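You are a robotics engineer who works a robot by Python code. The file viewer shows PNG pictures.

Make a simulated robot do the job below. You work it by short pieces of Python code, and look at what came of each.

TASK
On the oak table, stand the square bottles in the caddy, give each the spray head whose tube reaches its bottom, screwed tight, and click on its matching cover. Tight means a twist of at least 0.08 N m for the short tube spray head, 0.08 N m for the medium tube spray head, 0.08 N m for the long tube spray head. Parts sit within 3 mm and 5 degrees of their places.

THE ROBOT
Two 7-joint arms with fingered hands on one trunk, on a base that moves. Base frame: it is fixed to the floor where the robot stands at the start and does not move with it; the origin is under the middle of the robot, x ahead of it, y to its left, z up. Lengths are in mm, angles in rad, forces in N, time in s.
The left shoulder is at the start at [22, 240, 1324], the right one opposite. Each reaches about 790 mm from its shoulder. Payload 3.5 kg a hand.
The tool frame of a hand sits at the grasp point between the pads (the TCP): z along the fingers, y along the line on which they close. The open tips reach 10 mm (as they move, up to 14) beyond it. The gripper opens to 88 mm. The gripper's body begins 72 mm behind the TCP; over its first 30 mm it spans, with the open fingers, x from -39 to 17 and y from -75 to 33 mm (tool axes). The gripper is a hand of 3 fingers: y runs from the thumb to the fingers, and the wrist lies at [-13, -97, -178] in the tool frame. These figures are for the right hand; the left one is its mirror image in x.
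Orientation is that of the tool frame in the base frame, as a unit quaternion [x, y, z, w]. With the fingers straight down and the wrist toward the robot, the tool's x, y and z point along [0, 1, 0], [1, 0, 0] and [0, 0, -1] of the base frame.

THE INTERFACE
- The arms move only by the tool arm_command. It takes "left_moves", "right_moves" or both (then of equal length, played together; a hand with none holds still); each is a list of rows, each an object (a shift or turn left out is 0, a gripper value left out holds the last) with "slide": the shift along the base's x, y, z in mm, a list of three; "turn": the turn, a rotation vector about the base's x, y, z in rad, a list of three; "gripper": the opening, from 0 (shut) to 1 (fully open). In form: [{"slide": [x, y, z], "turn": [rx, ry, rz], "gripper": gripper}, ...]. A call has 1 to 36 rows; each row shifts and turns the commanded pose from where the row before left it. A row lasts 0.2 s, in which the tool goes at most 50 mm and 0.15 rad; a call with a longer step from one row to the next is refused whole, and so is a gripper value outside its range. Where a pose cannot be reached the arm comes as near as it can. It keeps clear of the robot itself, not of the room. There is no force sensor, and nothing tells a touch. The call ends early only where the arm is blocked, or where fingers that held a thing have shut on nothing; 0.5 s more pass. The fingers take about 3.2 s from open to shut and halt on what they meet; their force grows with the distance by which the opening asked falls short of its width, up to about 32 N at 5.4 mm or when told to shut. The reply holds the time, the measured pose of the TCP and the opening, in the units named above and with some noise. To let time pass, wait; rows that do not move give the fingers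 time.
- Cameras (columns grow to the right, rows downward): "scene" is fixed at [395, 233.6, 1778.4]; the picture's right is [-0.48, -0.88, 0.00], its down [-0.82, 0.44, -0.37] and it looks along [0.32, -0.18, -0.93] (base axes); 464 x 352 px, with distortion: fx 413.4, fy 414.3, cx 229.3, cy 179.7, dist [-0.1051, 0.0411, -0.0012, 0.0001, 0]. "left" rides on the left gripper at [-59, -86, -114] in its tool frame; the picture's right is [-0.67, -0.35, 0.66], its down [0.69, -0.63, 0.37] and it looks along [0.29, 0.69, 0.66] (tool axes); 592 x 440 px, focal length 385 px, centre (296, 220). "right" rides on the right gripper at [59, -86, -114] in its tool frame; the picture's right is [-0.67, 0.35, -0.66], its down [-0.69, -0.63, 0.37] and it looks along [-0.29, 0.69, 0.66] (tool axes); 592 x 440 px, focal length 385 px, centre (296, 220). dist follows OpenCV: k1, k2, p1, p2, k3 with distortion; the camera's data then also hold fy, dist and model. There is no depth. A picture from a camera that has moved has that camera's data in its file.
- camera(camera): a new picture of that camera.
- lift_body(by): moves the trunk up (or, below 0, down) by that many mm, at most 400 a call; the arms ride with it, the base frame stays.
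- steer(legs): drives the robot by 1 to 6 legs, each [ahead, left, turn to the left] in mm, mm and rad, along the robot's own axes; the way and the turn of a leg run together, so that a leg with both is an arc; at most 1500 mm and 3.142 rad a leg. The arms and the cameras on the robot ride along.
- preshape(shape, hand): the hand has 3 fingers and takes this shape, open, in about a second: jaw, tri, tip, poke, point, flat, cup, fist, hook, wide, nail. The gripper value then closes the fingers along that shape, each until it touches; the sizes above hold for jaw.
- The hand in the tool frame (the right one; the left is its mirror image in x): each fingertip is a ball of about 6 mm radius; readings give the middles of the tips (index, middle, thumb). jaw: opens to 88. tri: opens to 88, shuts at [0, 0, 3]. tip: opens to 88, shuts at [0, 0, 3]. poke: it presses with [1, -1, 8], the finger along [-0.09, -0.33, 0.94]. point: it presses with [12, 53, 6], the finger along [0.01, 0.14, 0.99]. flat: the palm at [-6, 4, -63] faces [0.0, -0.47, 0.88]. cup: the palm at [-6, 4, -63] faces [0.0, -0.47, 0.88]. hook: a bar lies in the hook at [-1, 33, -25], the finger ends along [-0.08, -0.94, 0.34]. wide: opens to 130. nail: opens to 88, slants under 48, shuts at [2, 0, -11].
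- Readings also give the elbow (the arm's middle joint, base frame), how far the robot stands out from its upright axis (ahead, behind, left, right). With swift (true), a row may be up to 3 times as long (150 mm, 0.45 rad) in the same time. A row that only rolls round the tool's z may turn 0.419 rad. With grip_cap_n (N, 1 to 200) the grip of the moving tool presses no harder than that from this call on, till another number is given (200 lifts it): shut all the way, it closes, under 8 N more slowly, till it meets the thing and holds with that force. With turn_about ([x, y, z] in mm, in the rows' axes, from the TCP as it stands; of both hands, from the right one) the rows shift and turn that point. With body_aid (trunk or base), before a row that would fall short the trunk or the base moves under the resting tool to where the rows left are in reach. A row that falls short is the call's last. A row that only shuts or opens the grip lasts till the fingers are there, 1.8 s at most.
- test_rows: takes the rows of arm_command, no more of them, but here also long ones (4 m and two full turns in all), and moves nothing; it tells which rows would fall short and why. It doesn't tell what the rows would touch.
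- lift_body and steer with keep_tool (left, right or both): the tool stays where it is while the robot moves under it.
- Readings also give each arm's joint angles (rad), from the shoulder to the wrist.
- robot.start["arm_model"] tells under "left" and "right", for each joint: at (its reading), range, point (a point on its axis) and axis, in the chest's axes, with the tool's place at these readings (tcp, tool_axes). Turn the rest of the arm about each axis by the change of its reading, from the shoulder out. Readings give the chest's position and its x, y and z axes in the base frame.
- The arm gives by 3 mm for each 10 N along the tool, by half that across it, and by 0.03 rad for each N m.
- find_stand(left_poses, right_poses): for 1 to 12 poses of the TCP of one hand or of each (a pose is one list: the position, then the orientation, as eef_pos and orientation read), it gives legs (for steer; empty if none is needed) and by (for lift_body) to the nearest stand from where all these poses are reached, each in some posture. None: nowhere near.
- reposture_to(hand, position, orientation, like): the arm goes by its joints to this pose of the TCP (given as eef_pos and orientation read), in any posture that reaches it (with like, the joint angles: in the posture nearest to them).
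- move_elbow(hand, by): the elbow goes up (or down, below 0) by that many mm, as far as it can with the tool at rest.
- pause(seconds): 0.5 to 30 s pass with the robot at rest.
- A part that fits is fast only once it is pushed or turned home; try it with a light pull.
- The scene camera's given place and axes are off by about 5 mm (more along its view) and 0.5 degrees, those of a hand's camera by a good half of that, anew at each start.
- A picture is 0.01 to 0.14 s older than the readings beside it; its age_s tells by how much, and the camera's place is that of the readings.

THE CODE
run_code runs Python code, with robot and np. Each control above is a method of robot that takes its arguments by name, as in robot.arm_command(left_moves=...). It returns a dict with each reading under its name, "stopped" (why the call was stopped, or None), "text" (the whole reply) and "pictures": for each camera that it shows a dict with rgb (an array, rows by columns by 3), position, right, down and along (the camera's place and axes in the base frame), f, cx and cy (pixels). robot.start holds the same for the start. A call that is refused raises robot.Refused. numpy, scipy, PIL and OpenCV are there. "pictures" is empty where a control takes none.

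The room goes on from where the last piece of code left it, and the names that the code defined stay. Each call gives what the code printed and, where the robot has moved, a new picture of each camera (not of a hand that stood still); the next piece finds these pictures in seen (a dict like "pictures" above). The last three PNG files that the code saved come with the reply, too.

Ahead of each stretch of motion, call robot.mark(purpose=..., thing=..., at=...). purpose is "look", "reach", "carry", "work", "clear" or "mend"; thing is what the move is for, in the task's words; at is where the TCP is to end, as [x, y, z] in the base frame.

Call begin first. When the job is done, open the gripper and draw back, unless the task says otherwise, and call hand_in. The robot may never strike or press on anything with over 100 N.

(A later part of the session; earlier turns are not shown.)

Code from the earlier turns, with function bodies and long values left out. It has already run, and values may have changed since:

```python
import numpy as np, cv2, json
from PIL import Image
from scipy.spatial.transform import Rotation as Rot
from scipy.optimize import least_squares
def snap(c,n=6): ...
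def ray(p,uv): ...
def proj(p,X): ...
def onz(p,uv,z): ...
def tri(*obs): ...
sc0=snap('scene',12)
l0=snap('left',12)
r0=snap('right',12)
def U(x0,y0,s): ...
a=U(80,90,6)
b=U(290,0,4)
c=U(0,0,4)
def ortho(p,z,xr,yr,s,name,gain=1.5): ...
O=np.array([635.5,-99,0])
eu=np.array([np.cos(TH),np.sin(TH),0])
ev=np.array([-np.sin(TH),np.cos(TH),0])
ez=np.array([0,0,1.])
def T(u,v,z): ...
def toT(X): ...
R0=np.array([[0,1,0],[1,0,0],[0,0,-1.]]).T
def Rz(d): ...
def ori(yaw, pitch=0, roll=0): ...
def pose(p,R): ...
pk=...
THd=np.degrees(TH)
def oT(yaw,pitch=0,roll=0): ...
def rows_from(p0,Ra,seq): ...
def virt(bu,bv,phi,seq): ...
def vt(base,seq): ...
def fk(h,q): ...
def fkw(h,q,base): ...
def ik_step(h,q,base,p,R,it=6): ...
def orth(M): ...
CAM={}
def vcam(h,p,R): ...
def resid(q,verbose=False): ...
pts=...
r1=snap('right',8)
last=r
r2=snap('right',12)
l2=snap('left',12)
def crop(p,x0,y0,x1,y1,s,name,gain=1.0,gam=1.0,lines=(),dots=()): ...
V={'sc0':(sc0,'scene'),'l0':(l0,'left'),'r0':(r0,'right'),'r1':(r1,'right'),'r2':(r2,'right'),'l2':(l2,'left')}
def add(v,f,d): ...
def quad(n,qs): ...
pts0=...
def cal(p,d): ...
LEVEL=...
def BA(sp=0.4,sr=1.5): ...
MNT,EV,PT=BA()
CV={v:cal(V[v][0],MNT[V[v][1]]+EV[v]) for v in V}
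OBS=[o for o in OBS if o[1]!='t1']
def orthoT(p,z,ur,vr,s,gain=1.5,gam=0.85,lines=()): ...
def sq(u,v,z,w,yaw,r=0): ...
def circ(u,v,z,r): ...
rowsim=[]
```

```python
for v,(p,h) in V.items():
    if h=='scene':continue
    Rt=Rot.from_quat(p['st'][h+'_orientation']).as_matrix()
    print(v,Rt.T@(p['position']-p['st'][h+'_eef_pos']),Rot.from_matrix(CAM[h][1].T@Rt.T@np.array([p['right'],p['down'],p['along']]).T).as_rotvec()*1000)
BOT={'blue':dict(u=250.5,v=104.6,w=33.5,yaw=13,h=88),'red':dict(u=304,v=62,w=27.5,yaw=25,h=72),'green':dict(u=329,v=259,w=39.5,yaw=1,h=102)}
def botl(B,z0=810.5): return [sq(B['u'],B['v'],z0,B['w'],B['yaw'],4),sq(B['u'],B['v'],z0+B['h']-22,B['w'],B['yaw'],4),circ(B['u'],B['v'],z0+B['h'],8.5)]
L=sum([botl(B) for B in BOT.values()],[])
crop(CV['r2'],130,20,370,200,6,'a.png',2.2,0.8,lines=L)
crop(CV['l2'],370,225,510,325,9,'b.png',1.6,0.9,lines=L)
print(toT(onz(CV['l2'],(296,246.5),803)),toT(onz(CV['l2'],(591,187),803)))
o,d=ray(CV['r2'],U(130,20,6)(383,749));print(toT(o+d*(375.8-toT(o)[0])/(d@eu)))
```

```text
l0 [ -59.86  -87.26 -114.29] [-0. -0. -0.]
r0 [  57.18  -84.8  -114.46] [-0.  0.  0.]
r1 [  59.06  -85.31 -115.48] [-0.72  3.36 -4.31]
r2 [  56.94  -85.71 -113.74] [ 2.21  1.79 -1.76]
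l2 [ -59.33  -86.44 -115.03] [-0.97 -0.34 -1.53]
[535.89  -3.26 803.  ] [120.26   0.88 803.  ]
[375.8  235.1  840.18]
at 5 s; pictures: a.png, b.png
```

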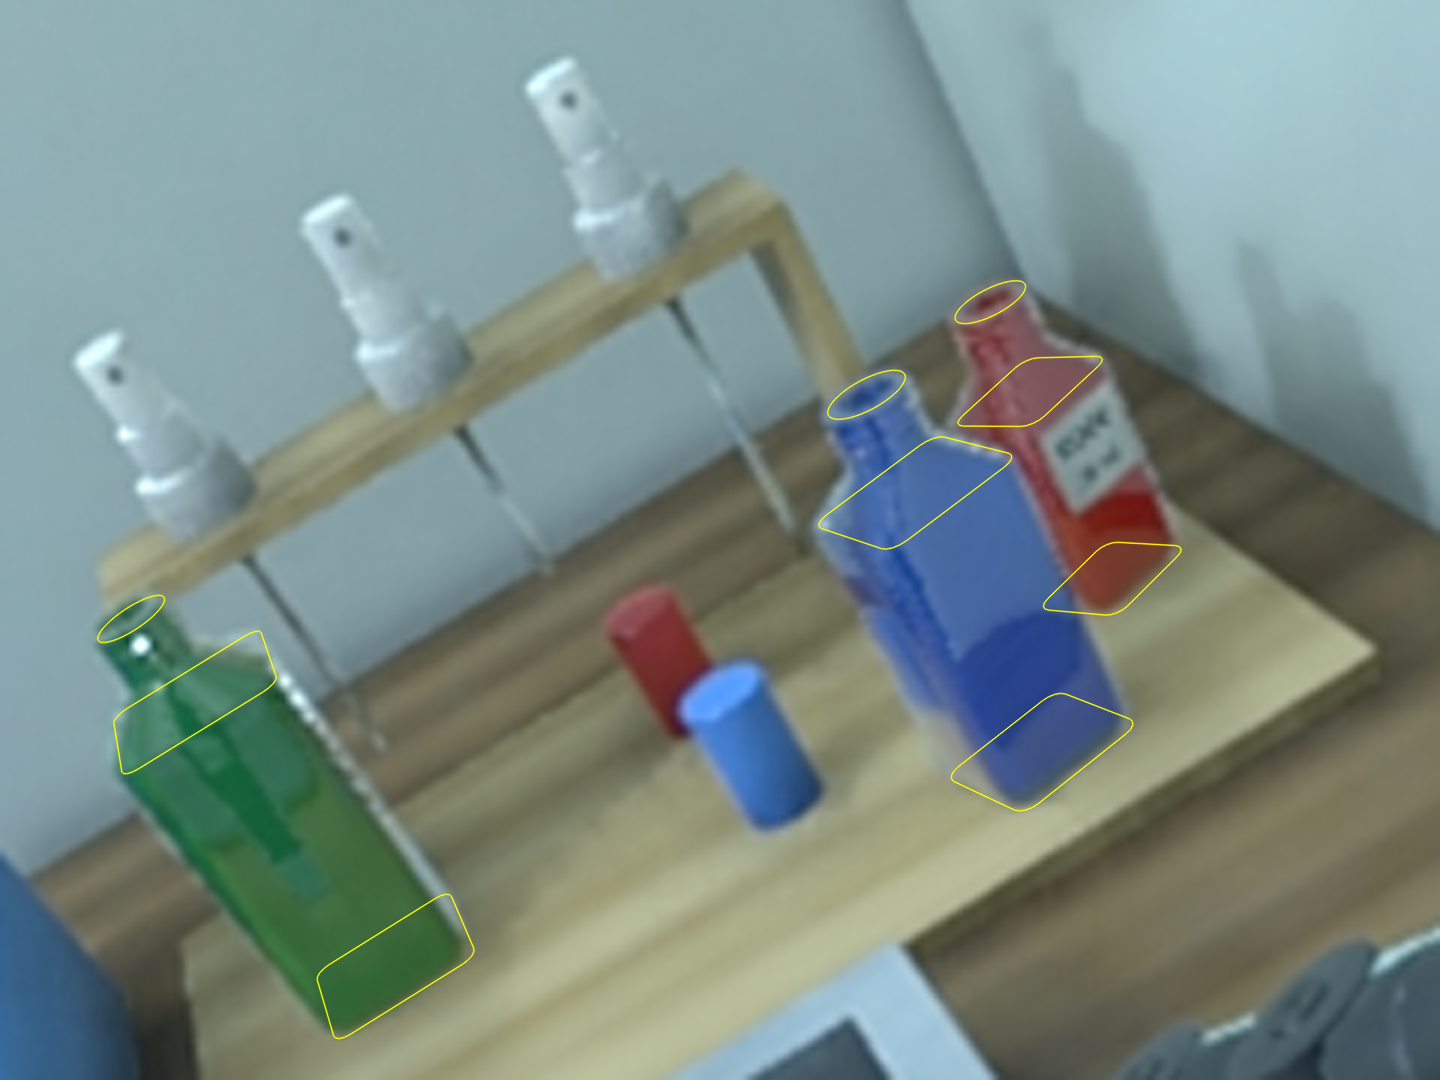

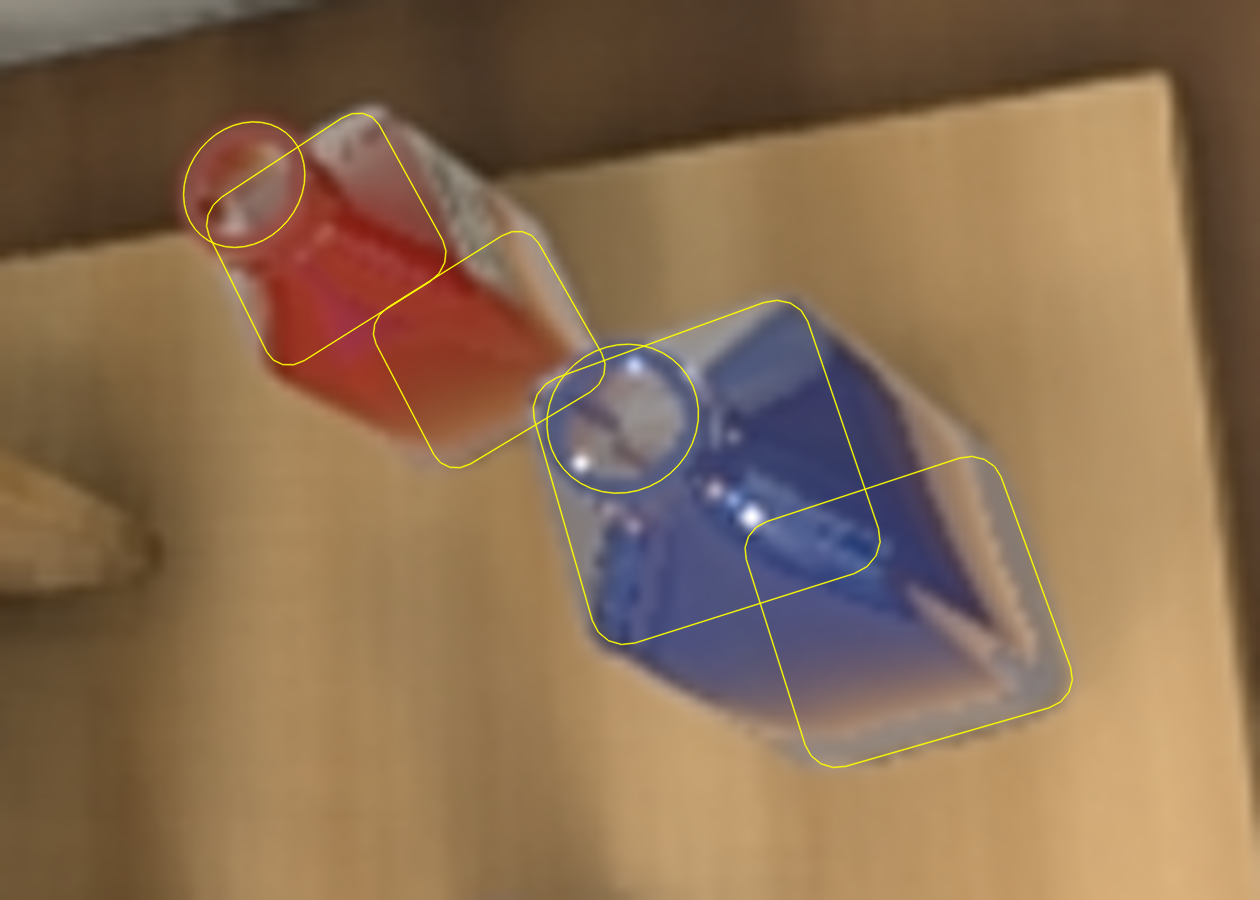

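```python
CAM['left']=(np.array([-59.3,-86.3,-114.4]),CAM['left'][1])
def tool_from_cam(p,h='left'):
    M=orth(np.array([p['right'],p['down'],p['along']]).T);R=M@CAM[h][1].T
    return p['position']-R@CAM[h][0],R
def meas(r,h='left'): return np.array(r[h+'_eef_pos']),Rot.from_quat(r[h+'_orientation']).as_matrix()
CMD={'left':list(tool_from_cam(l2)),'right':list(meas(last,'right'))}
def ypr(R):
    y,r_,p_=Rot.from_matrix(R@R0.T).as_euler('ZXY',degrees=True);return np.array([y-THd,-p_,r_])
def plan(segs,h='left'):
    # seg: dict(p=,R= or spin=(deg about z),n=rows,ov=overlap rows with the one before,g=opening mm)
    p0,Ra=CMD[h];items=[];t=0;p,R=p0,Ra
    for s in segs:
        p1=np.array(s.get('p',p),float)
        w=np.radians([0,0,s['spin']]) if 'spin' in s else Rot.from_matrix(s.get('R',R)@R.T).as_rotvec()
        n=s.get('n') or int(np.ceil(max(np.linalg.norm(p1-p)/28,np.linalg.norm(w)/0.09,2)))
        t0=max(0,t-s.get('ov',0));items.append((t0,n,p1-p,w,s.get('g')));t=max(t,t0+n);p=p1;R=Rot.from_rotvec(w).as_matrix()@R
    seq=[];gs=[]
    for k in range(1,t+1):
        p,R,g=p0.copy(),Ra,None
        for t0,n,d,w,gg in items:
            x=np.clip((k-t0)/n,0,1);s=(1-np.cos(np.pi*x))/2
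            p=p+s*d;R=Rot.from_rotvec(s*w).as_matrix()@R
            if gg is not None and k>t0: g=gg
        seq.append((p,R));gs.append(g)
    rows=rows_from(p0,Ra,seq)
    for r_,g in zip(rows,gs):
        if g is not None: r_['gripper']=float(np.clip(g/88,0,1))
    return rows,seq
def show(r,h='left'):
    p,R=meas(r,h)
    print('t',r['time'],'stopped',r['stopped'],'| T',toT(p),'ypr',ypr(R),'| cmd',toT(CMD[h][0]),ypr(CMD[h][1]),'| w',r[h+'_gripper_width'])
    print('  tips',r[h+'_fingertips'],'q',r[h+'_joint angles'],'elbow',toT(r[h+'_elbow']),'chest',r['chest position'])
    ex=[l for l in r['text'].split('\n') if l.split(':')[0] not in r]
    if ex: print('  ',ex)
def go(segs,h='left',**kw):
    global last
    rows,seq=plan(segs,h)
    tr=robot.test_rows(**{h+'_moves':rows})['text']
    if not tr.startswith('every row'): print('NOT MOVED:',tr);raise RuntimeError('reach')
    r=robot.arm_command(**{h+'_moves':rows},**kw);last=r
    CMD[h]=list(seq[-1]) if not r['stopped'] else list(meas(r,h))
    show(r,h)
    if r['stopped']: raise RuntimeError(r['stopped'])
    return r
def grip(mm,h='left',n=1,**kw):
    global last
    r=robot.arm_command(**{h+'_moves':[{'gripper':float(mm/88)}]*n},**kw);last=r;show(r,h);return r
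def mark(purpose,thing,p): robot.mark(purpose=purpose,thing=thing,at=[float(round(x,1)) for x in p])
def look(name,h='left',n=6):
    p=snap(h,n);p['st']=last;RAW[name]=(p,h);CV[name]=cal(p,MNT[h]);return CV[name]
RAW=dict(V)
B=BOT['blue']
mark('reach','blue square bottle',T(B['u'],B['v'],864))
go([dict(p=T(B['u'],B['v'],925),R=oT(-77),g=58,n=9)])
p=look('l3');print(toT(tool_from_cam(RAW['l3'][0])[0]),ypr(tool_from_cam(RAW['l3'][0])[1]))
crop(p,200,150,592,440,4,'a.png',1.5,0.9,lines=L)
```

```text
t 7.8 stopped None | T [248.49 105.2  927.5 ] ypr [-77.23  -0.11   0.04] | cmd [250.5 104.6 925. ] [-77.  -0.   0.] | w 57.8
  tips [[-4.7, 33.8, 2.8], [9.0, 34.5, 2.3], [0.3, -35.2, 2.5]] q [0.499, 0.651, -0.332, 1.258, 1.183, -1.115, 0.08] elbow [ 108.46  460.63 1123.2 ] chest [158.5, 117.7, 1321.5]
[249.96 105.62 926.55] [-77.25  -0.18   0.11]
at 8 s; pictures: scene, left, a.png
```

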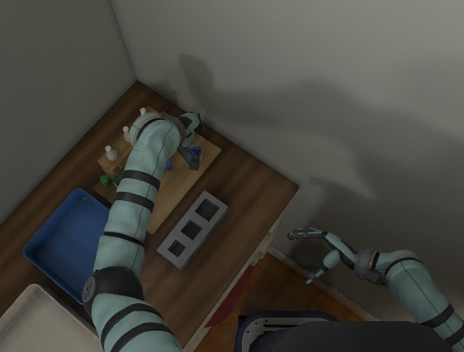

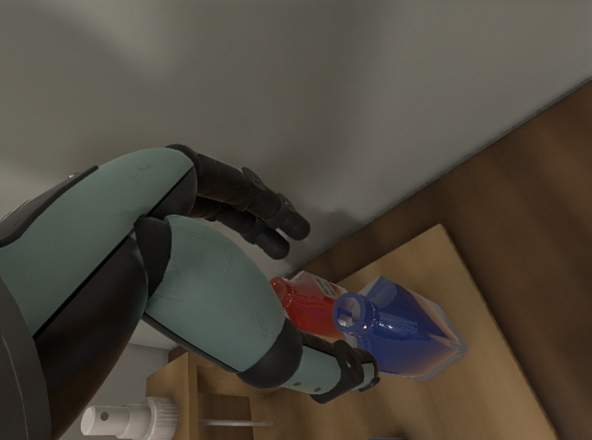

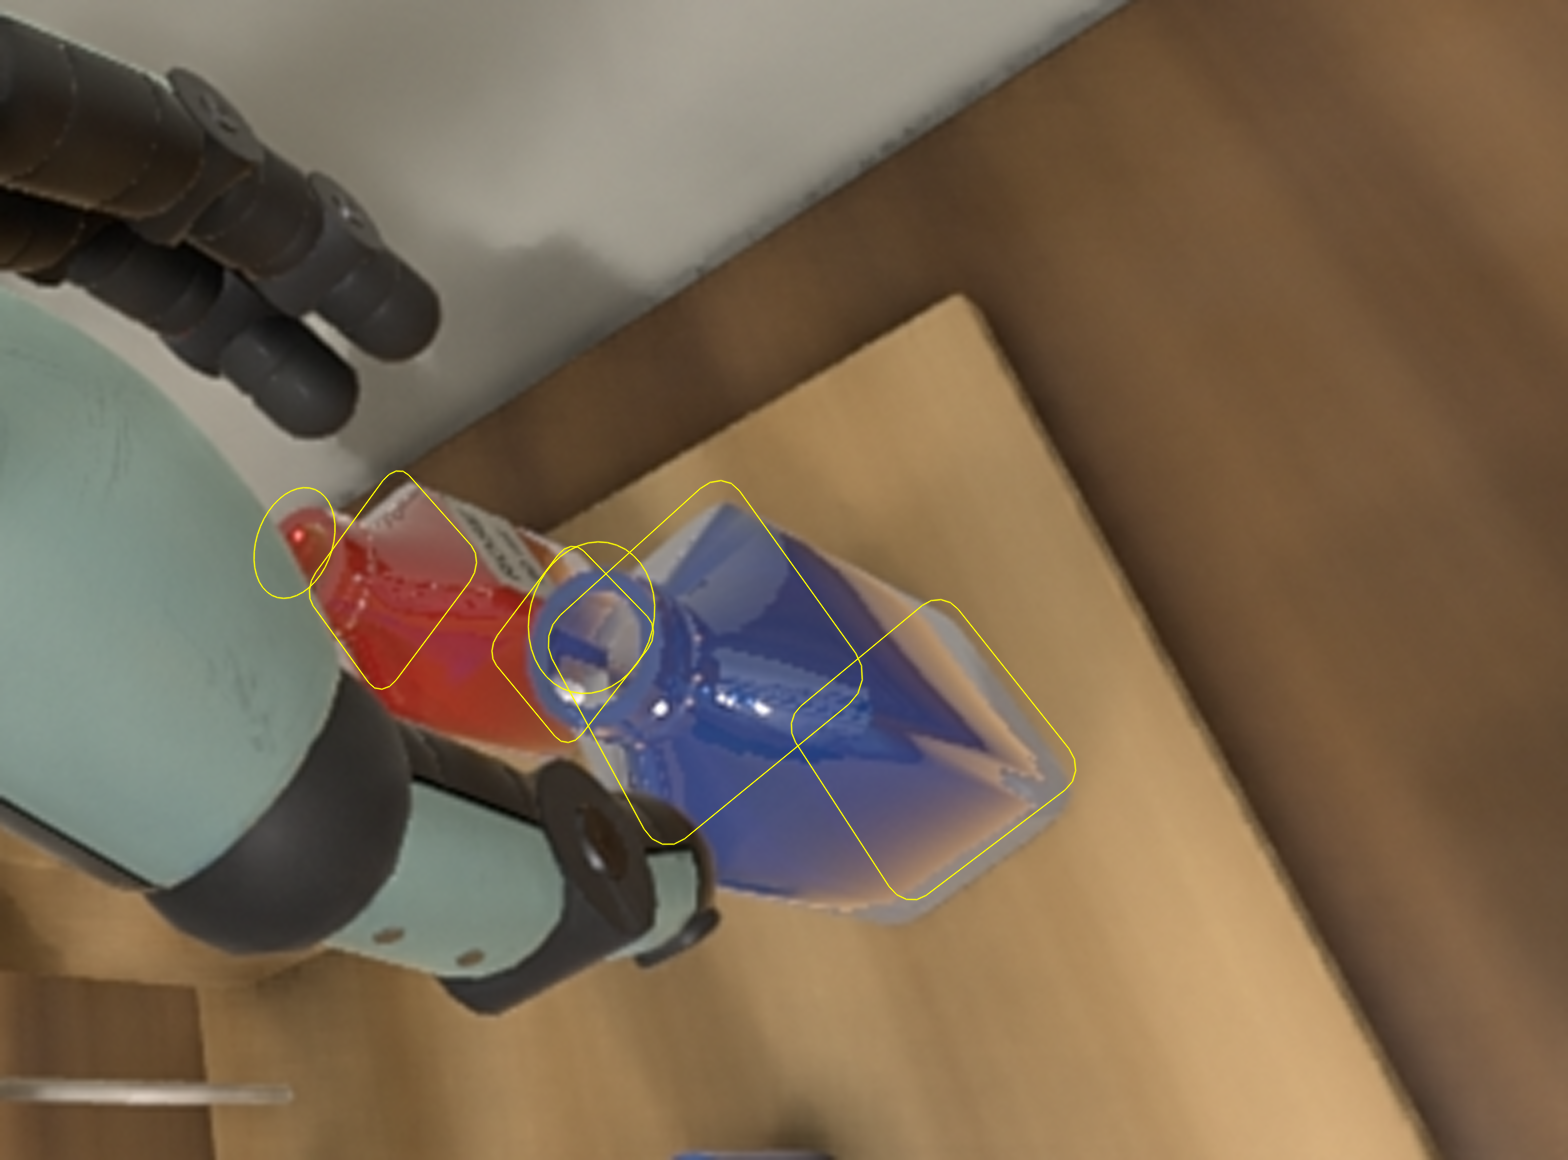

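```python
p=RAW['l3'][0];pt,Rt=tool_from_cam(p)
tips=np.array(last['left_fingertips'])@Rt.T+pt
print('nominal',proj(p,tips),'cal',proj(CV['l3'],tips),'seen',U(200,150,4)(393,313),U(200,150,4)(310,391))
r3=look('r3','right')
crop(r3,170,0,370,170,7,'a.png',2.2,0.8,lines=L,dots=[tips])
crop(p,60,330,400,440,4,'b.png',1.5,0.9)
crop(p,240,190,400,350,8,'c.png',1.8,0.8,dots=[tips])
print(RAW['r3'][0]['position'],r2['position'],RAW['r3'][0]['along']*1000,r2['along']*1000)
```

```text
nominal [[293.08 230.24]
 [272.4  248.71]
 [352.75 372.52]] cal [[291.98 229.6 ]
 [271.43 248.08]
 [351.32 370.41]] seen [297.88 227.88] [277.12 247.38]
[ 375.6  -24.7 1058.1] [ 377.3  -23.9 1057.6] [ 723.3  315.3 -614.4] [ 723.2  314.7 -614.8]
at 8 s; pictures: a.png, b.png, c.png
```

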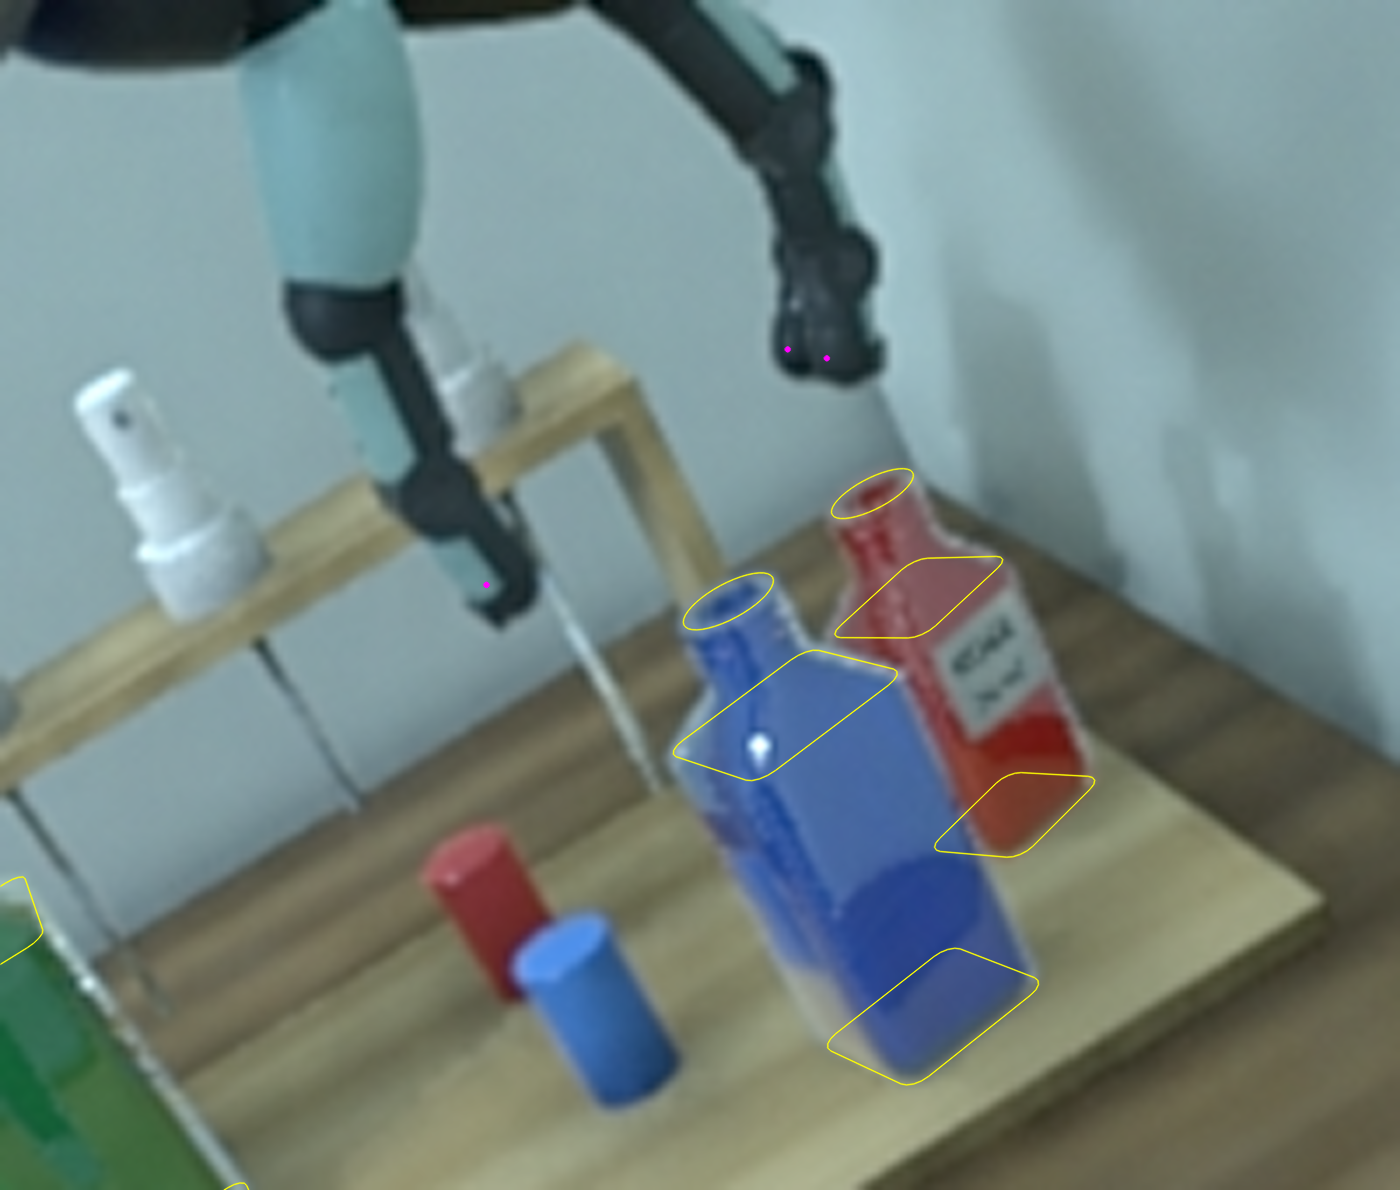

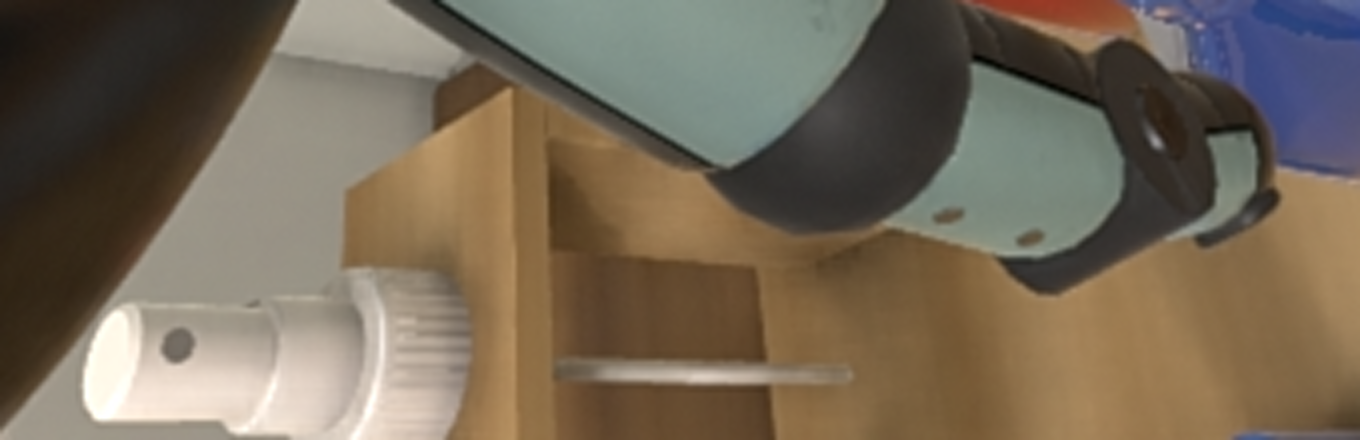

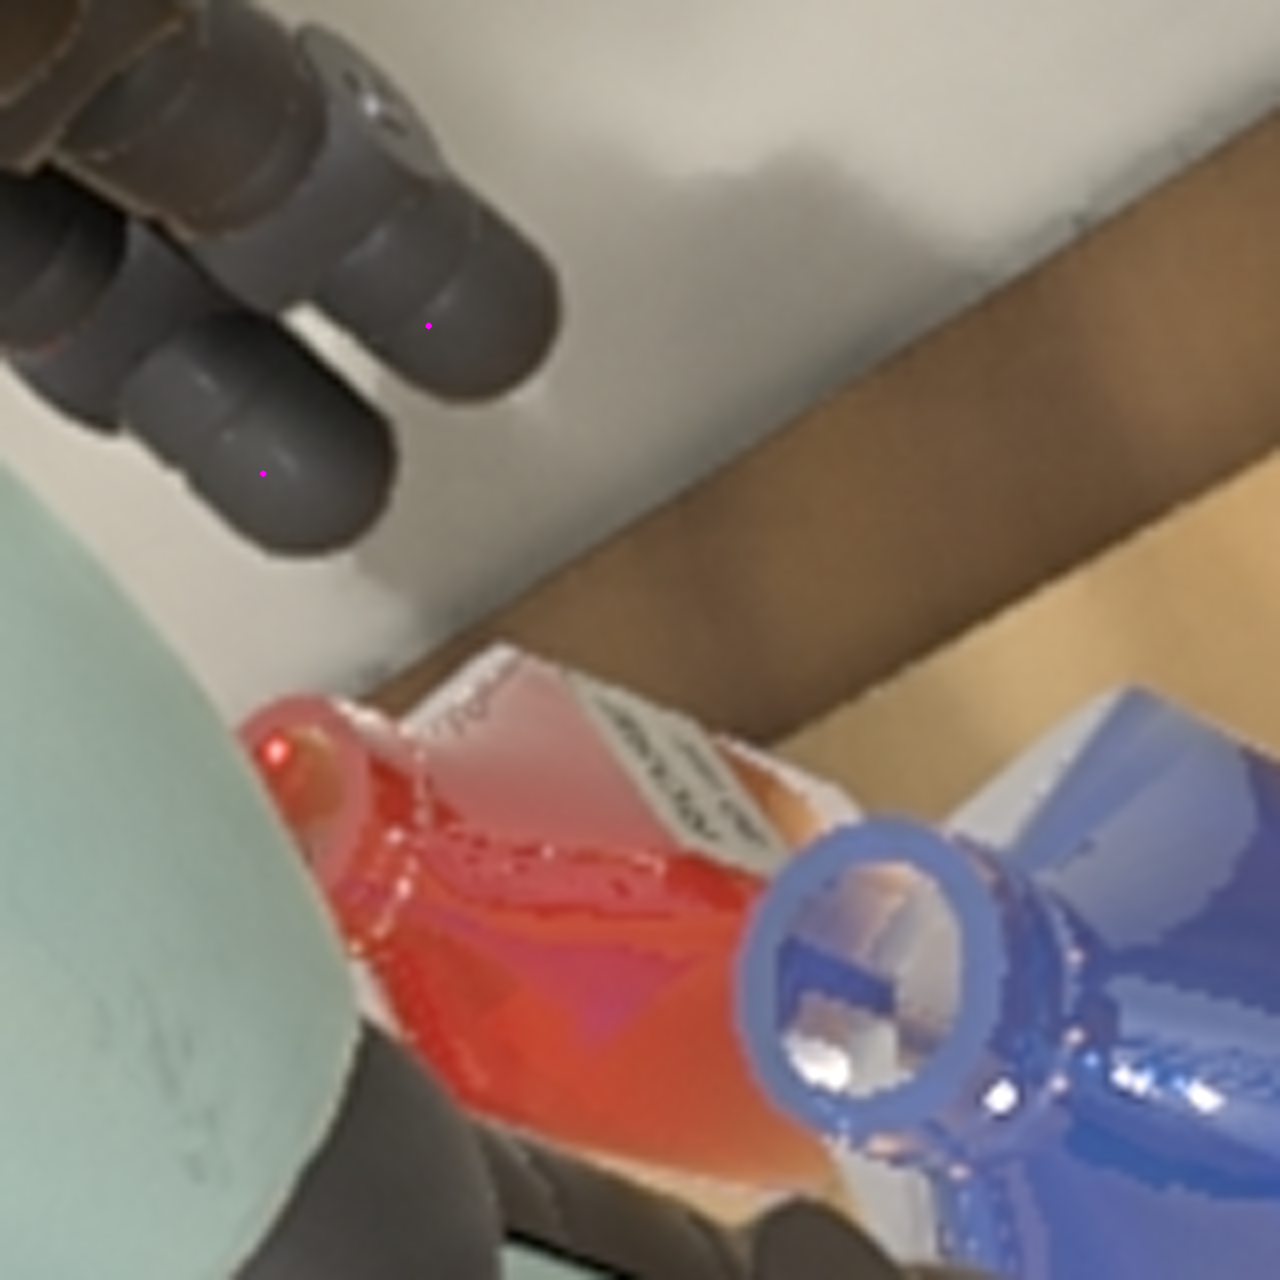

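```python
V['l3']=RAW['l3'];V['r3']=RAW['r3']
add('l3',U(200,150,4),{'matNR':(963,291)})
add('l3',U(60,330,4),{'h3':(111,363),'t3':(850,376),'rackFR':(345,193),'rackNR':(512,86)})
add('l3',U(240,190,8),{'blueneck':(870,979)})
add('r3',U(170,0,7),{'matNR':(1324,900),'h2':(104,391),'t2':(359,808),'blueneck':(733,608),'redneck':(876,501),'redcov':(464,848),'bluecov':(562,947),'rackFR':(582,340),'rackNR':(637,380)})
def shift(pa,pb,uv,w=9):
    A=cv2.cvtColor(np.clip(pa['rgb']*2,0,255).astype(np.uint8),cv2.COLOR_RGB2GRAY);Bm=cv2.cvtColor(np.clip(pb['rgb']*2,0,255).astype(np.uint8),cv2.COLOR_RGB2GRAY)
    q,st,_=cv2.calcOpticalFlowPyrLK(A,Bm,np.array(uv,np.float32).reshape(-1,1,2),None,winSize=(2*w+1,2*w+1),maxLevel=1)
    return q.reshape(-1,2)
ks=[(k,q) for v,k,q in OBS if v=='r2' and k in LEVEL[0]]
qq=shift(r2,RAW['r3'][0],[q for k,q in ks]);print((qq-[q for k,q in ks]).mean(0),(qq-[q for k,q in ks]).std(0))
for (k,_),q in zip(ks,qq): OBS.append(('r3',k,q.astype(float)))
TIPOBS=[('left',np.array([-4.7,33.8,2.8]),U(240,190,8)(466,307)),('left',np.array([9,34.5,2.3]),U(240,190,8)(303,461))]
def BA(sp=0.8,sr=2,st=1.0):
    names=sorted({k for _,k,_ in OBS});vs=list(V);cs=list(MNT)
    X0=np.array([tri(*[(V[v][0],q) for v,k,q in OBS if k==n])[0] for n in names])
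    by={v:([names.index(k) for vv,k,q in OBS if vv==v],np.array([q for vv,k,q in OBS if vv==v])) for v in vs}
    def un(x): return dict(zip(cs,x[:18].reshape(3,6))),dict(zip(vs,x[18:18+6*len(vs)].reshape(-1,6))),X0+x[18+6*len(vs):].reshape(-1,3)
    def f(x):
        m,e,X=un(x);o=[]
        for v in vs: o.append(((proj(cal(V[v][0],m[V[v][1]]+e[v]),X[by[v][0]])-by[v][1])/0.35).ravel())
        for v in vs: o.append(e[v]/np.r_[[sp]*3,[sr]*3])
        for k in cs: o.append(m[k]/(np.r_[4,4,7,[7]*3] if k=='scene' else np.r_[[2.5]*3,[4]*3]))
        for g in LEVEL:
            z=X[[names.index(n) for n in g],2];o.append((z-z.mean())/0.2)
        for h,t_,q in TIPOBS: o.append((proj(cal(vcam(h,np.zeros(3),np.eye(3)),m[h]),t_)[0]-q)/st)
        return np.concatenate(o)
    r=least_squares(f,np.zeros(18+6*len(vs)+X0.size))
    m,e,X=un(r.x);rr=r.fun[:2*len(OBS)].reshape(-1,2)*0.35
    print('rms',rr.std(),'max',abs(rr).max(),'tips',r.fun[-4:]*st)
    sd=np.sqrt(np.diag(np.linalg.inv(r.jac.T@r.jac)));print('mount sd',sd[6:18])
    return m,e,dict(zip(names,X))
for st in(100,1):
    MNT,EV,PT=BA(st=st)
    print(MNT);[print('  ',k,v) for k,v in EV.items()]
    print([toT(PT[k]) for k in('blueneck','matNR','MFL')])
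for k,v in PT.items(): print(k,toT(v))
CV.update({v:cal(V[v][0],MNT[V[v][1]]+EV[v]) for v in V})
def truetool(v): return tool_from_cam(cal(V[v][0],EV[v]))
print(toT(truetool('l3')[0]),ypr(truetool('l3')[1]))
```

```text
[ 0.13 -0.47] [0.35 0.32]
rms 0.25594489866970493 max 0.8558948482679369 tips [-0.93  2.36 -1.3   1.67]
mount sd [1.48 1.23 1.35 2.11 2.15 2.   1.07 1.21 1.16 1.84 1.87 1.72]
{'scene': array([ 0.07, -1.62,  5.27, -3.39,  1.1 ,  7.65]), 'left': array([-1.64,  0.05,  0.31,  0.39, -0.54,  2.52]), 'right': array([-2.39, -2.68,  1.16, -0.38,  3.04, -2.02])}
   sc0 [ 0.   -0.06  0.07 -0.28  0.09  0.62]
   l0 [-0.03  0.44 -0.81  0.88  0.49 -0.53]
   r0 [-0.17 -0.28 -0.22  1.71 -0.89 -0.32]
   r1 [ 0.11  0.34 -0.04 -1.    1.01  1.24]
   r2 [ 0.09 -0.22  0.46 -0.76 -0.27 -0.41]
   l2 [ 0.09  0.47  0.95  0.41 -0.31  2.02]
   l3 [-0.23 -0.91 -0.1  -1.19 -0.32 -0.86]
   r3 [-0.28 -0.12 -0.08 -0.05  0.92 -1.02]
[array([255.42, 104.1 , 895.02]), array([216.56,  36.78, 806.66]), array([162.84, 273.13, 830.23])]
rms 0.2559052701216515 max 0.8572307399095251 tips [ 0.16  0.45 -0.25 -0.2 ]
mount sd [0.5  0.49 1.33 2.04 2.12 1.9  1.02 1.04 1.15 1.81 1.77 1.64]
{'scene': array([-0.26, -1.43,  4.33, -3.27,  0.73,  7.34]), 'left': array([-2.1 ,  0.91,  0.37,  0.31, -0.8 ,  2.17]), 'right': array([-2.61, -2.48,  1.27, -0.3 ,  2.74, -2.24])}
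   sc0 [-0.01 -0.06  0.06 -0.27  0.06  0.6 ]
   l0 [-0.04  0.34 -0.8   0.99  0.49 -0.62]
   r0 [-0.17 -0.43 -0.33  2.24 -0.93 -0.14]
   r1 [ 0.08  0.42 -0.01 -1.22  0.96  1.2 ]
   r2 [ 0.09 -0.18  0.5  -0.91 -0.27 -0.51]
   l2 [ 0.03  0.33  0.9   0.63 -0.38  1.96]
   l3 [-0.09 -0.94 -0.05 -1.15 -0.18 -0.84]
   r3 [-0.28 -0.07 -0.03 -0.19  0.92 -1.11]
[array([256.28, 104.48, 894.62]), array([217.38,  37.03, 806.13]), array([163.48, 273.73, 829.71])]
LFL [166.16 215.19 829.8 ]
LFR [165.81 172.28 829.83]
LNL [123.65 215.6  829.96]
LNR [123.92 172.54 829.92]
MFL [163.48 273.73 829.71]
MFR [163.01 236.39 829.78]
MNL [127.18 273.72 829.83]
MNR [127.2  236.98 829.88]
SFL [161.21 325.66 829.73]
SFR [160.41 294.96 829.65]
SNL [130.31 325.96 829.85]
SNR [130.25 294.98 829.82]
bluecov [297.18 157.06 839.51]
blueneck [256.28 104.48 894.62]
cadFL [181.5  342.15 829.91]
cadFR [180.33 157.75 829.66]
cadNL [109.55 342.43 829.66]
cadNLb [111.26 341.87 796.94]
cadNR [108.86 158.22 829.72]
cadNRb [108.58 158.57 799.91]
greencov [395.71 281.15 839.55]
greenneck [335.19 260.55 909.77]
h1 [382.62 236.43 950.08]
h2 [382.31 175.92 950.04]
h3 [382.21 115.94 950.1 ]
matFL [417.99 315.29 806.19]
matFR [417.02  35.93 806.15]
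matNL [218.37 316.69 806.12]
matNR [217.38  37.03 806.13]
rackFL [404.9  267.54 906.43]
rackFR [405.1   83.78 906.39]
rackNR [361.21  83.75 906.25]
redcov [363.98 161.82 839.68]
redneck [310.29  61.23 878.35]
t2 [382.76 176.19 852.83]
t3 [380.25 116.92 823.51]
[249.59 105.06 926.95] [-77.17  -0.2    0.11]
at 8 s; pictures: none, as the robot has not moved
```

```python
ZM=806.1
BOT={'blue':dict(u=256.3,v=104.5,w=34,yaw=13,h=88.5),'red':dict(u=310.3,v=61.2,w=28,yaw=25,h=72.3),'green':dict(u=335.2,v=260.5,w=40,yaw=1,h=103.7)}
def botl(B,z0=ZM): return [sq(B['u'],B['v'],z0+1,B['w'],B['yaw'],4),sq(B['u'],B['v'],z0+B['h']-22,B['w'],B['yaw'],4),circ(B['u'],B['v'],z0+B['h'],9)]
L=sum([botl(B) for B in BOT.values()],[])
crop(CV['l3'],260,260,480,390,7,'a.png',1.8,0.85,lines=L)
Image.fromarray(orthoT(CV['l3'],ZM+1,(225,285),(75,135),14,2.0,lines=[L[0]])).save('b.png')
```

```text
at 8 s; pictures: a.png, b.png
```

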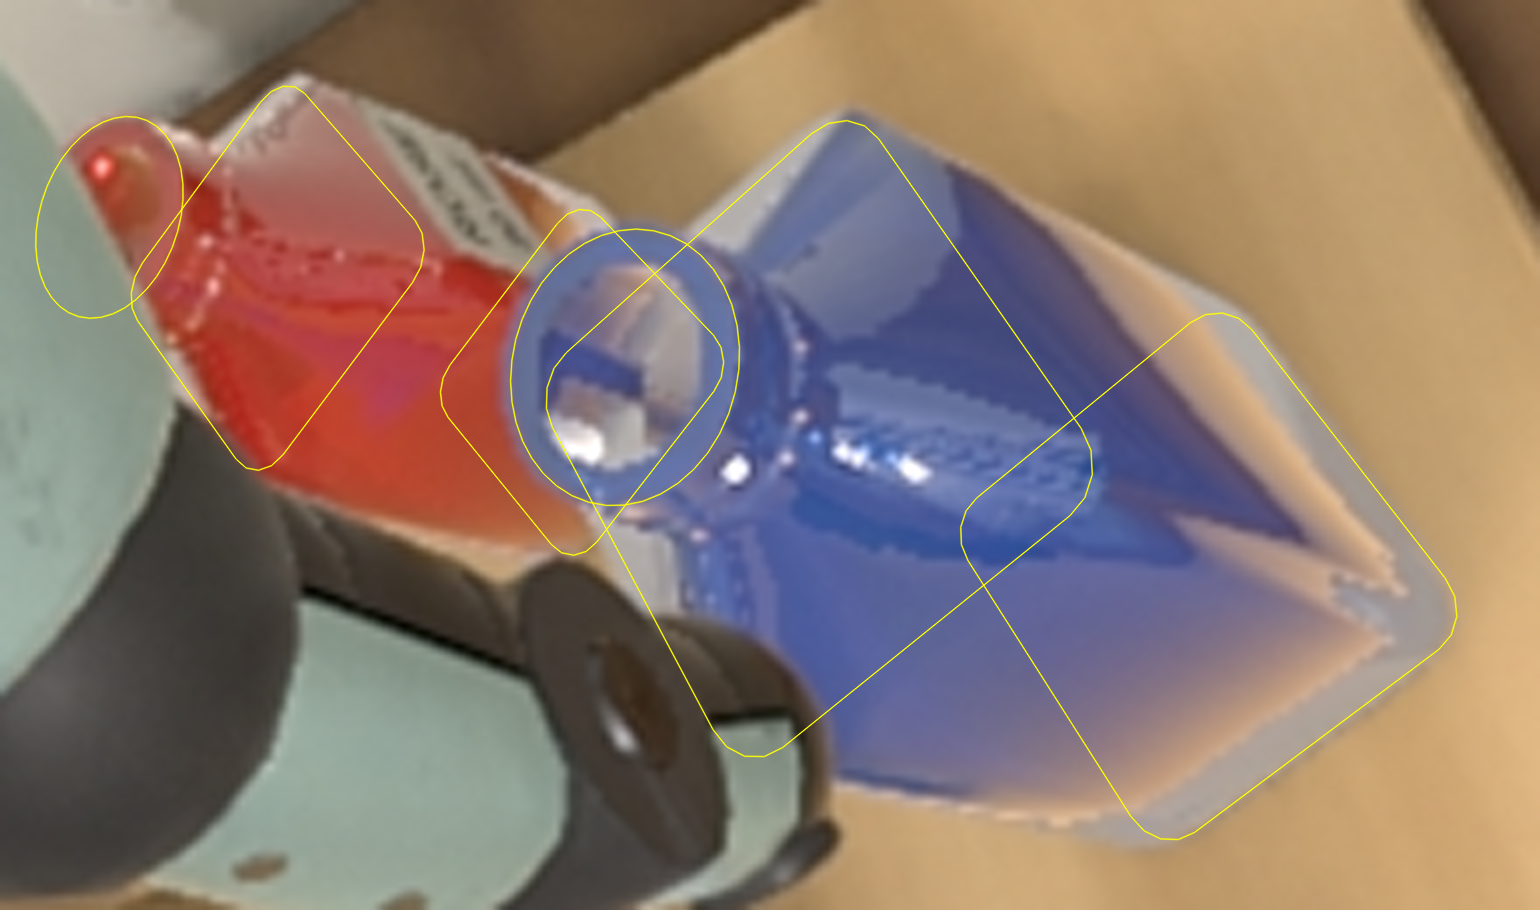

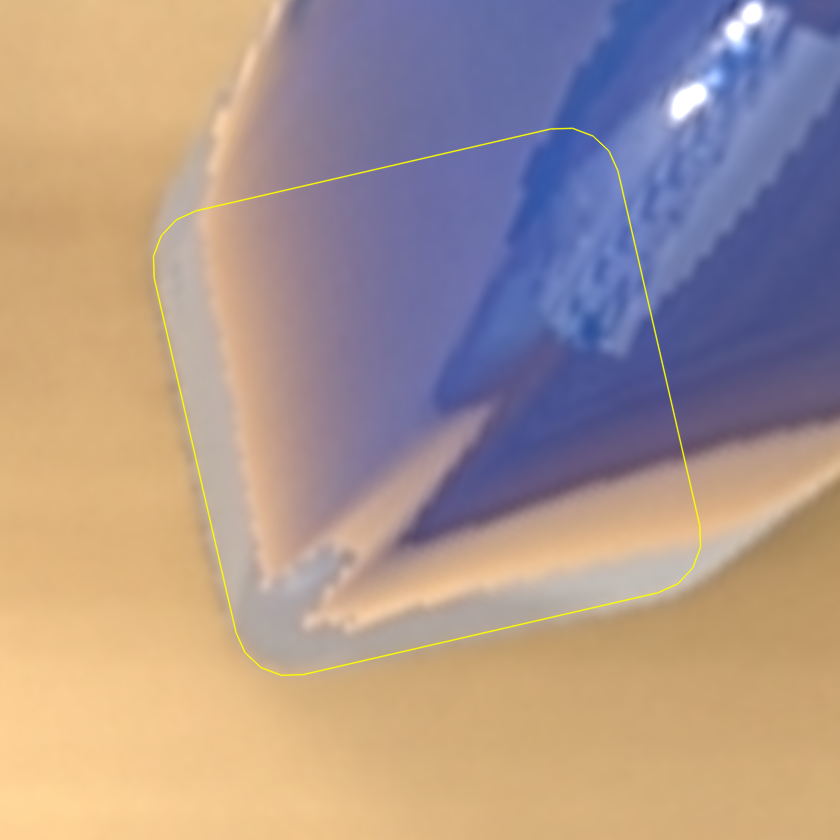

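```python
CMD['left']=list(truetool('l3'))
B=BOT['blue'];B['yaw']=12;B['w']=35
Rg=oT(-78);pg=T(B['u'],B['v'],861)-Rg@np.array([1,-0.4,0])
mark('reach','blue square bottle',pg)
go([dict(p=np.r_[pg[:2],CMD['left'][0][2]],R=Rg,n=3),dict(p=pg,n=6,ov=3,g=48)])
grip(0,grip_cap_n=18)
p=look('l4');q=look('r4','right')
L=botl(B)
crop(p,180,180,480,400,5,'a.png',1.8,0.85,lines=L)
crop(q,220,50,350,170,8,'b.png',2.2,0.8,lines=L)
```

```text
t 9.5 stopped None | T [254.28 102.46 859.4 ] ypr [-77.74   0.29   0.14] | cmd [255.41 103.9  861.  ] [-78.  -0.   0.] | w 47.7
  tips [[-5.5, 29.8, 2.0], [9.2, 29.9, 3.0], [0.2, -30.3, 1.7]] q [0.525, 0.555, -0.351, 0.984, 1.183, -0.904, -0.188] elbow [  90.83  434.34 1113.  ] chest [158.5, 117.7, 1321.5]
t 11.0 stopped None | T [254.32 102.33 859.6 ] ypr [-77.74   0.29   0.14] | cmd [255.41 103.9  861.  ] [-78.  -0.   0.] | w 30.1
  tips [[-4.0, 20.5, 2.9], [8.8, 21.1, 3.0], [-0.7, -22.1, 2.3]] q [0.525, 0.555, -0.351, 0.984, 1.182, -0.904, -0.187] elbow [  90.83  434.34 1113.  ] chest [158.5, 117.6, 1321.5]
at 11 s; pictures: scene, left, a.png, b.png
```

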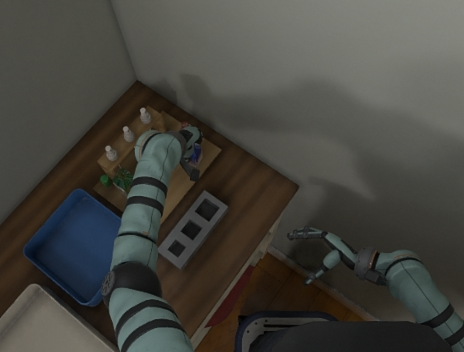

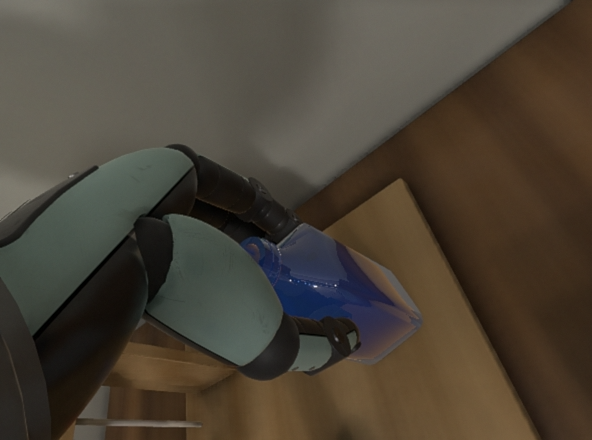

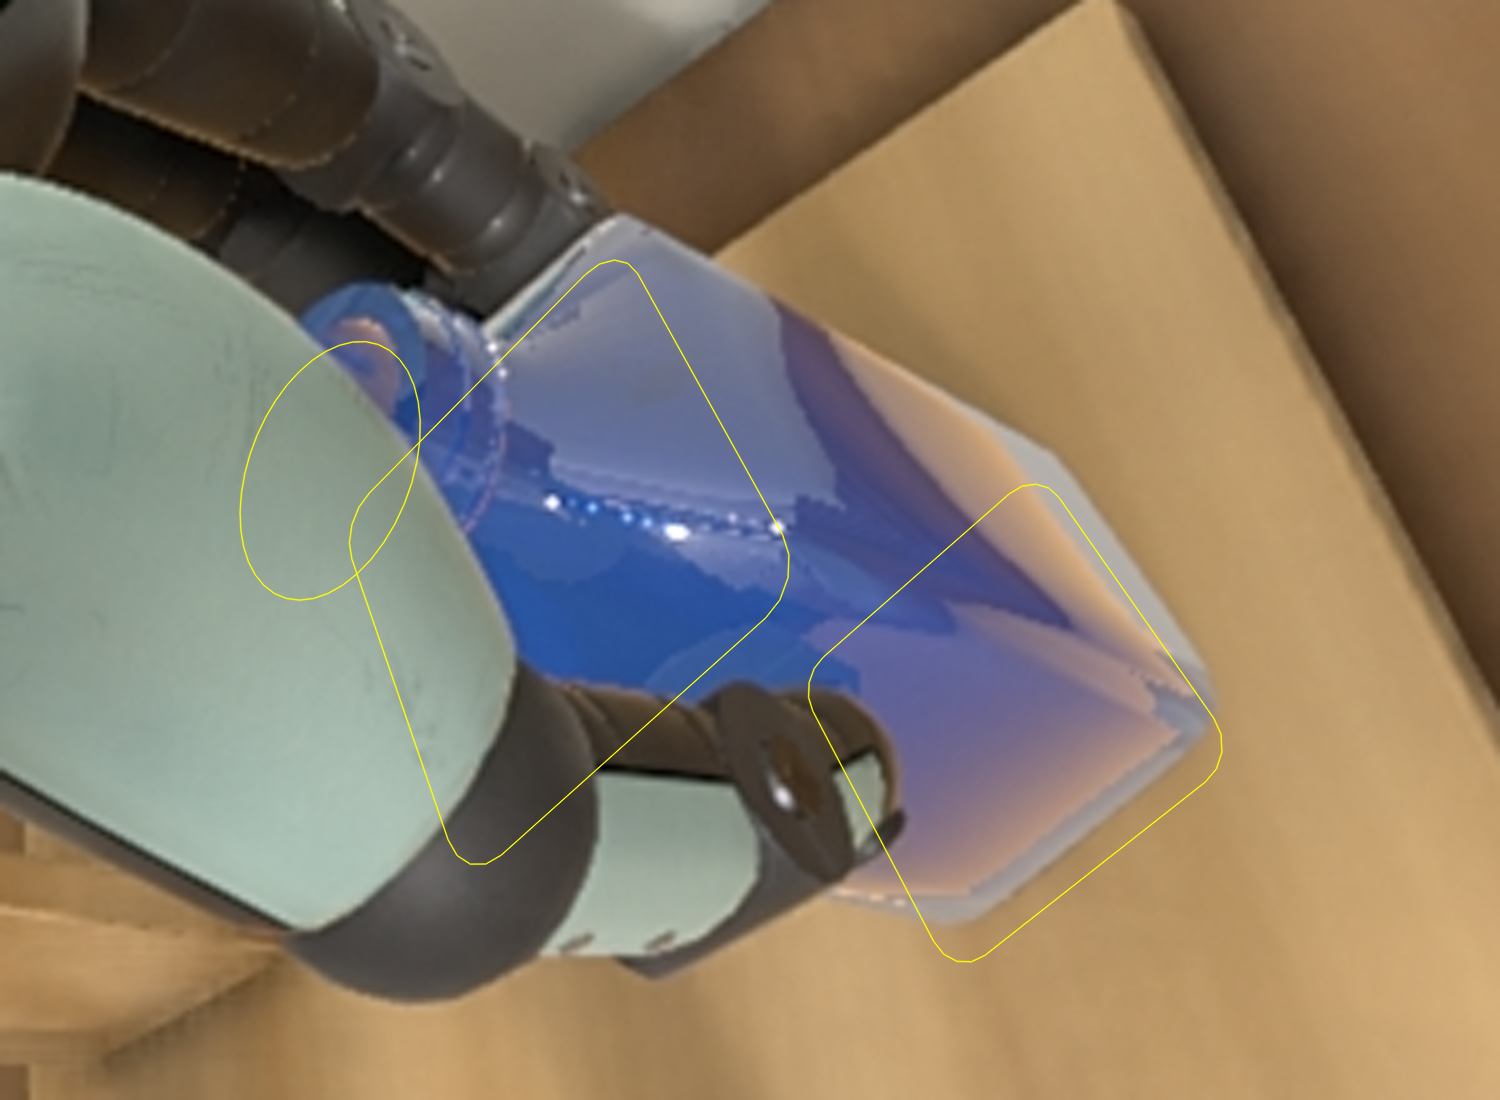

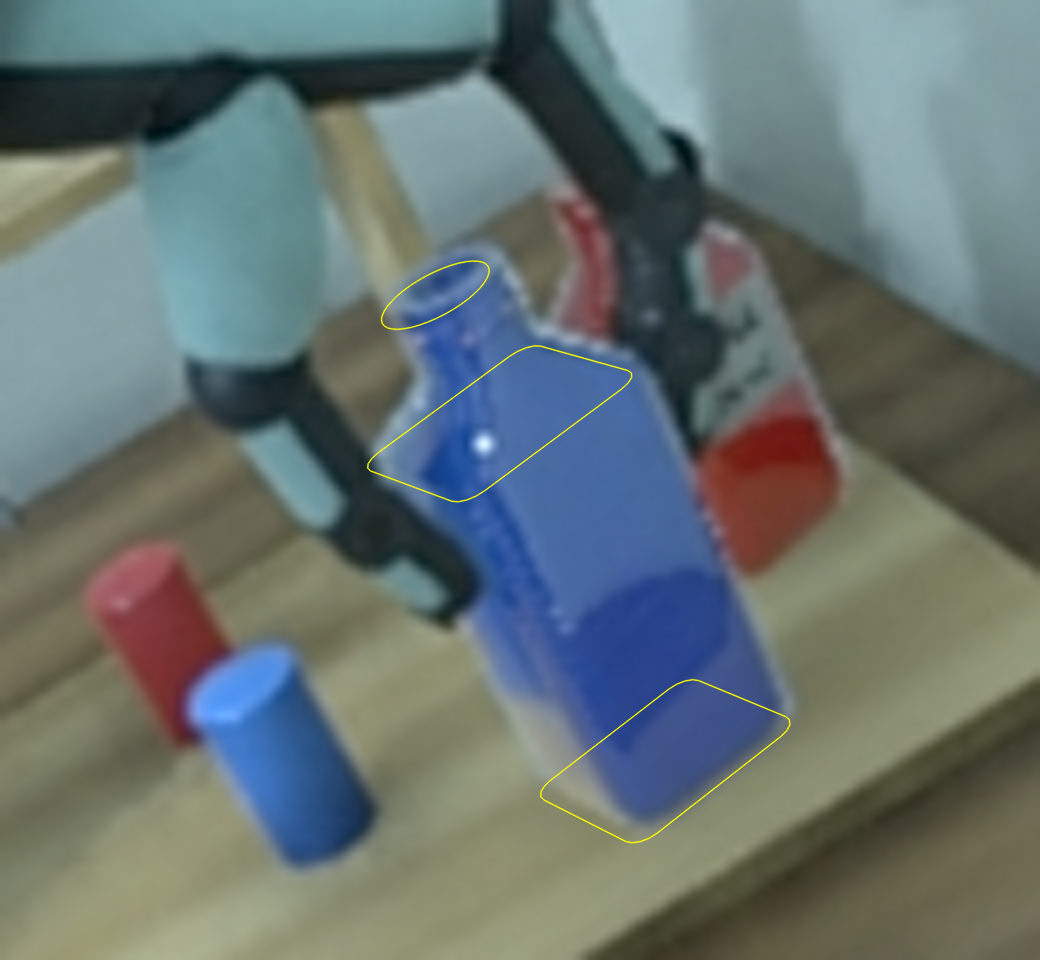

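```python
POC={k:np.mean([toT(PT[k+s]) for s in('FL','NL','NR','FR')],0) for k in 'SML'};print(POC)
u,v,_=POC['M']
mark('carry','blue square bottle',T(u,v,858))
p0=CMD['left'][0]
go([dict(p=p0+[0,0,55],n=5),dict(p=T(u,v-1,916),R=oT(-0.3),n=15,ov=3),dict(p=T(u,v-1,895),n=4,ov=3)])
p=look('l5');q=look('r5','right')
crop(p,200,140,592,440,4,'a.png',1.6,0.85)
crop(q,120,120,330,330,5,'b.png',2.2,0.8)
```

```text
{'S': array([145.54, 310.39, 829.76]), 'M': array([145.21, 255.21, 829.8 ]), 'L': array([144.88, 193.9 , 829.88])}
t 15.0 stopped None | T [142.12 254.8  896.2 ] ypr [-0.14  0.1   0.06] | cmd [145.21 254.21 895.  ] [-0.3  0.  -0. ] | w 28.8
  tips [[-4.2, 20.4, 3.0], [9.7, 20.9, 3.0], [1.5, -23.6, 1.8]] q [-0.038, 0.22, -0.176, 1.934, 0.234, -1.915, 1.73] elbow [ -64.59  528.61 1025.  ] chest [156.8, 117.1, 1322.0]
at 15 s; pictures: scene, left, a.png, b.png
```

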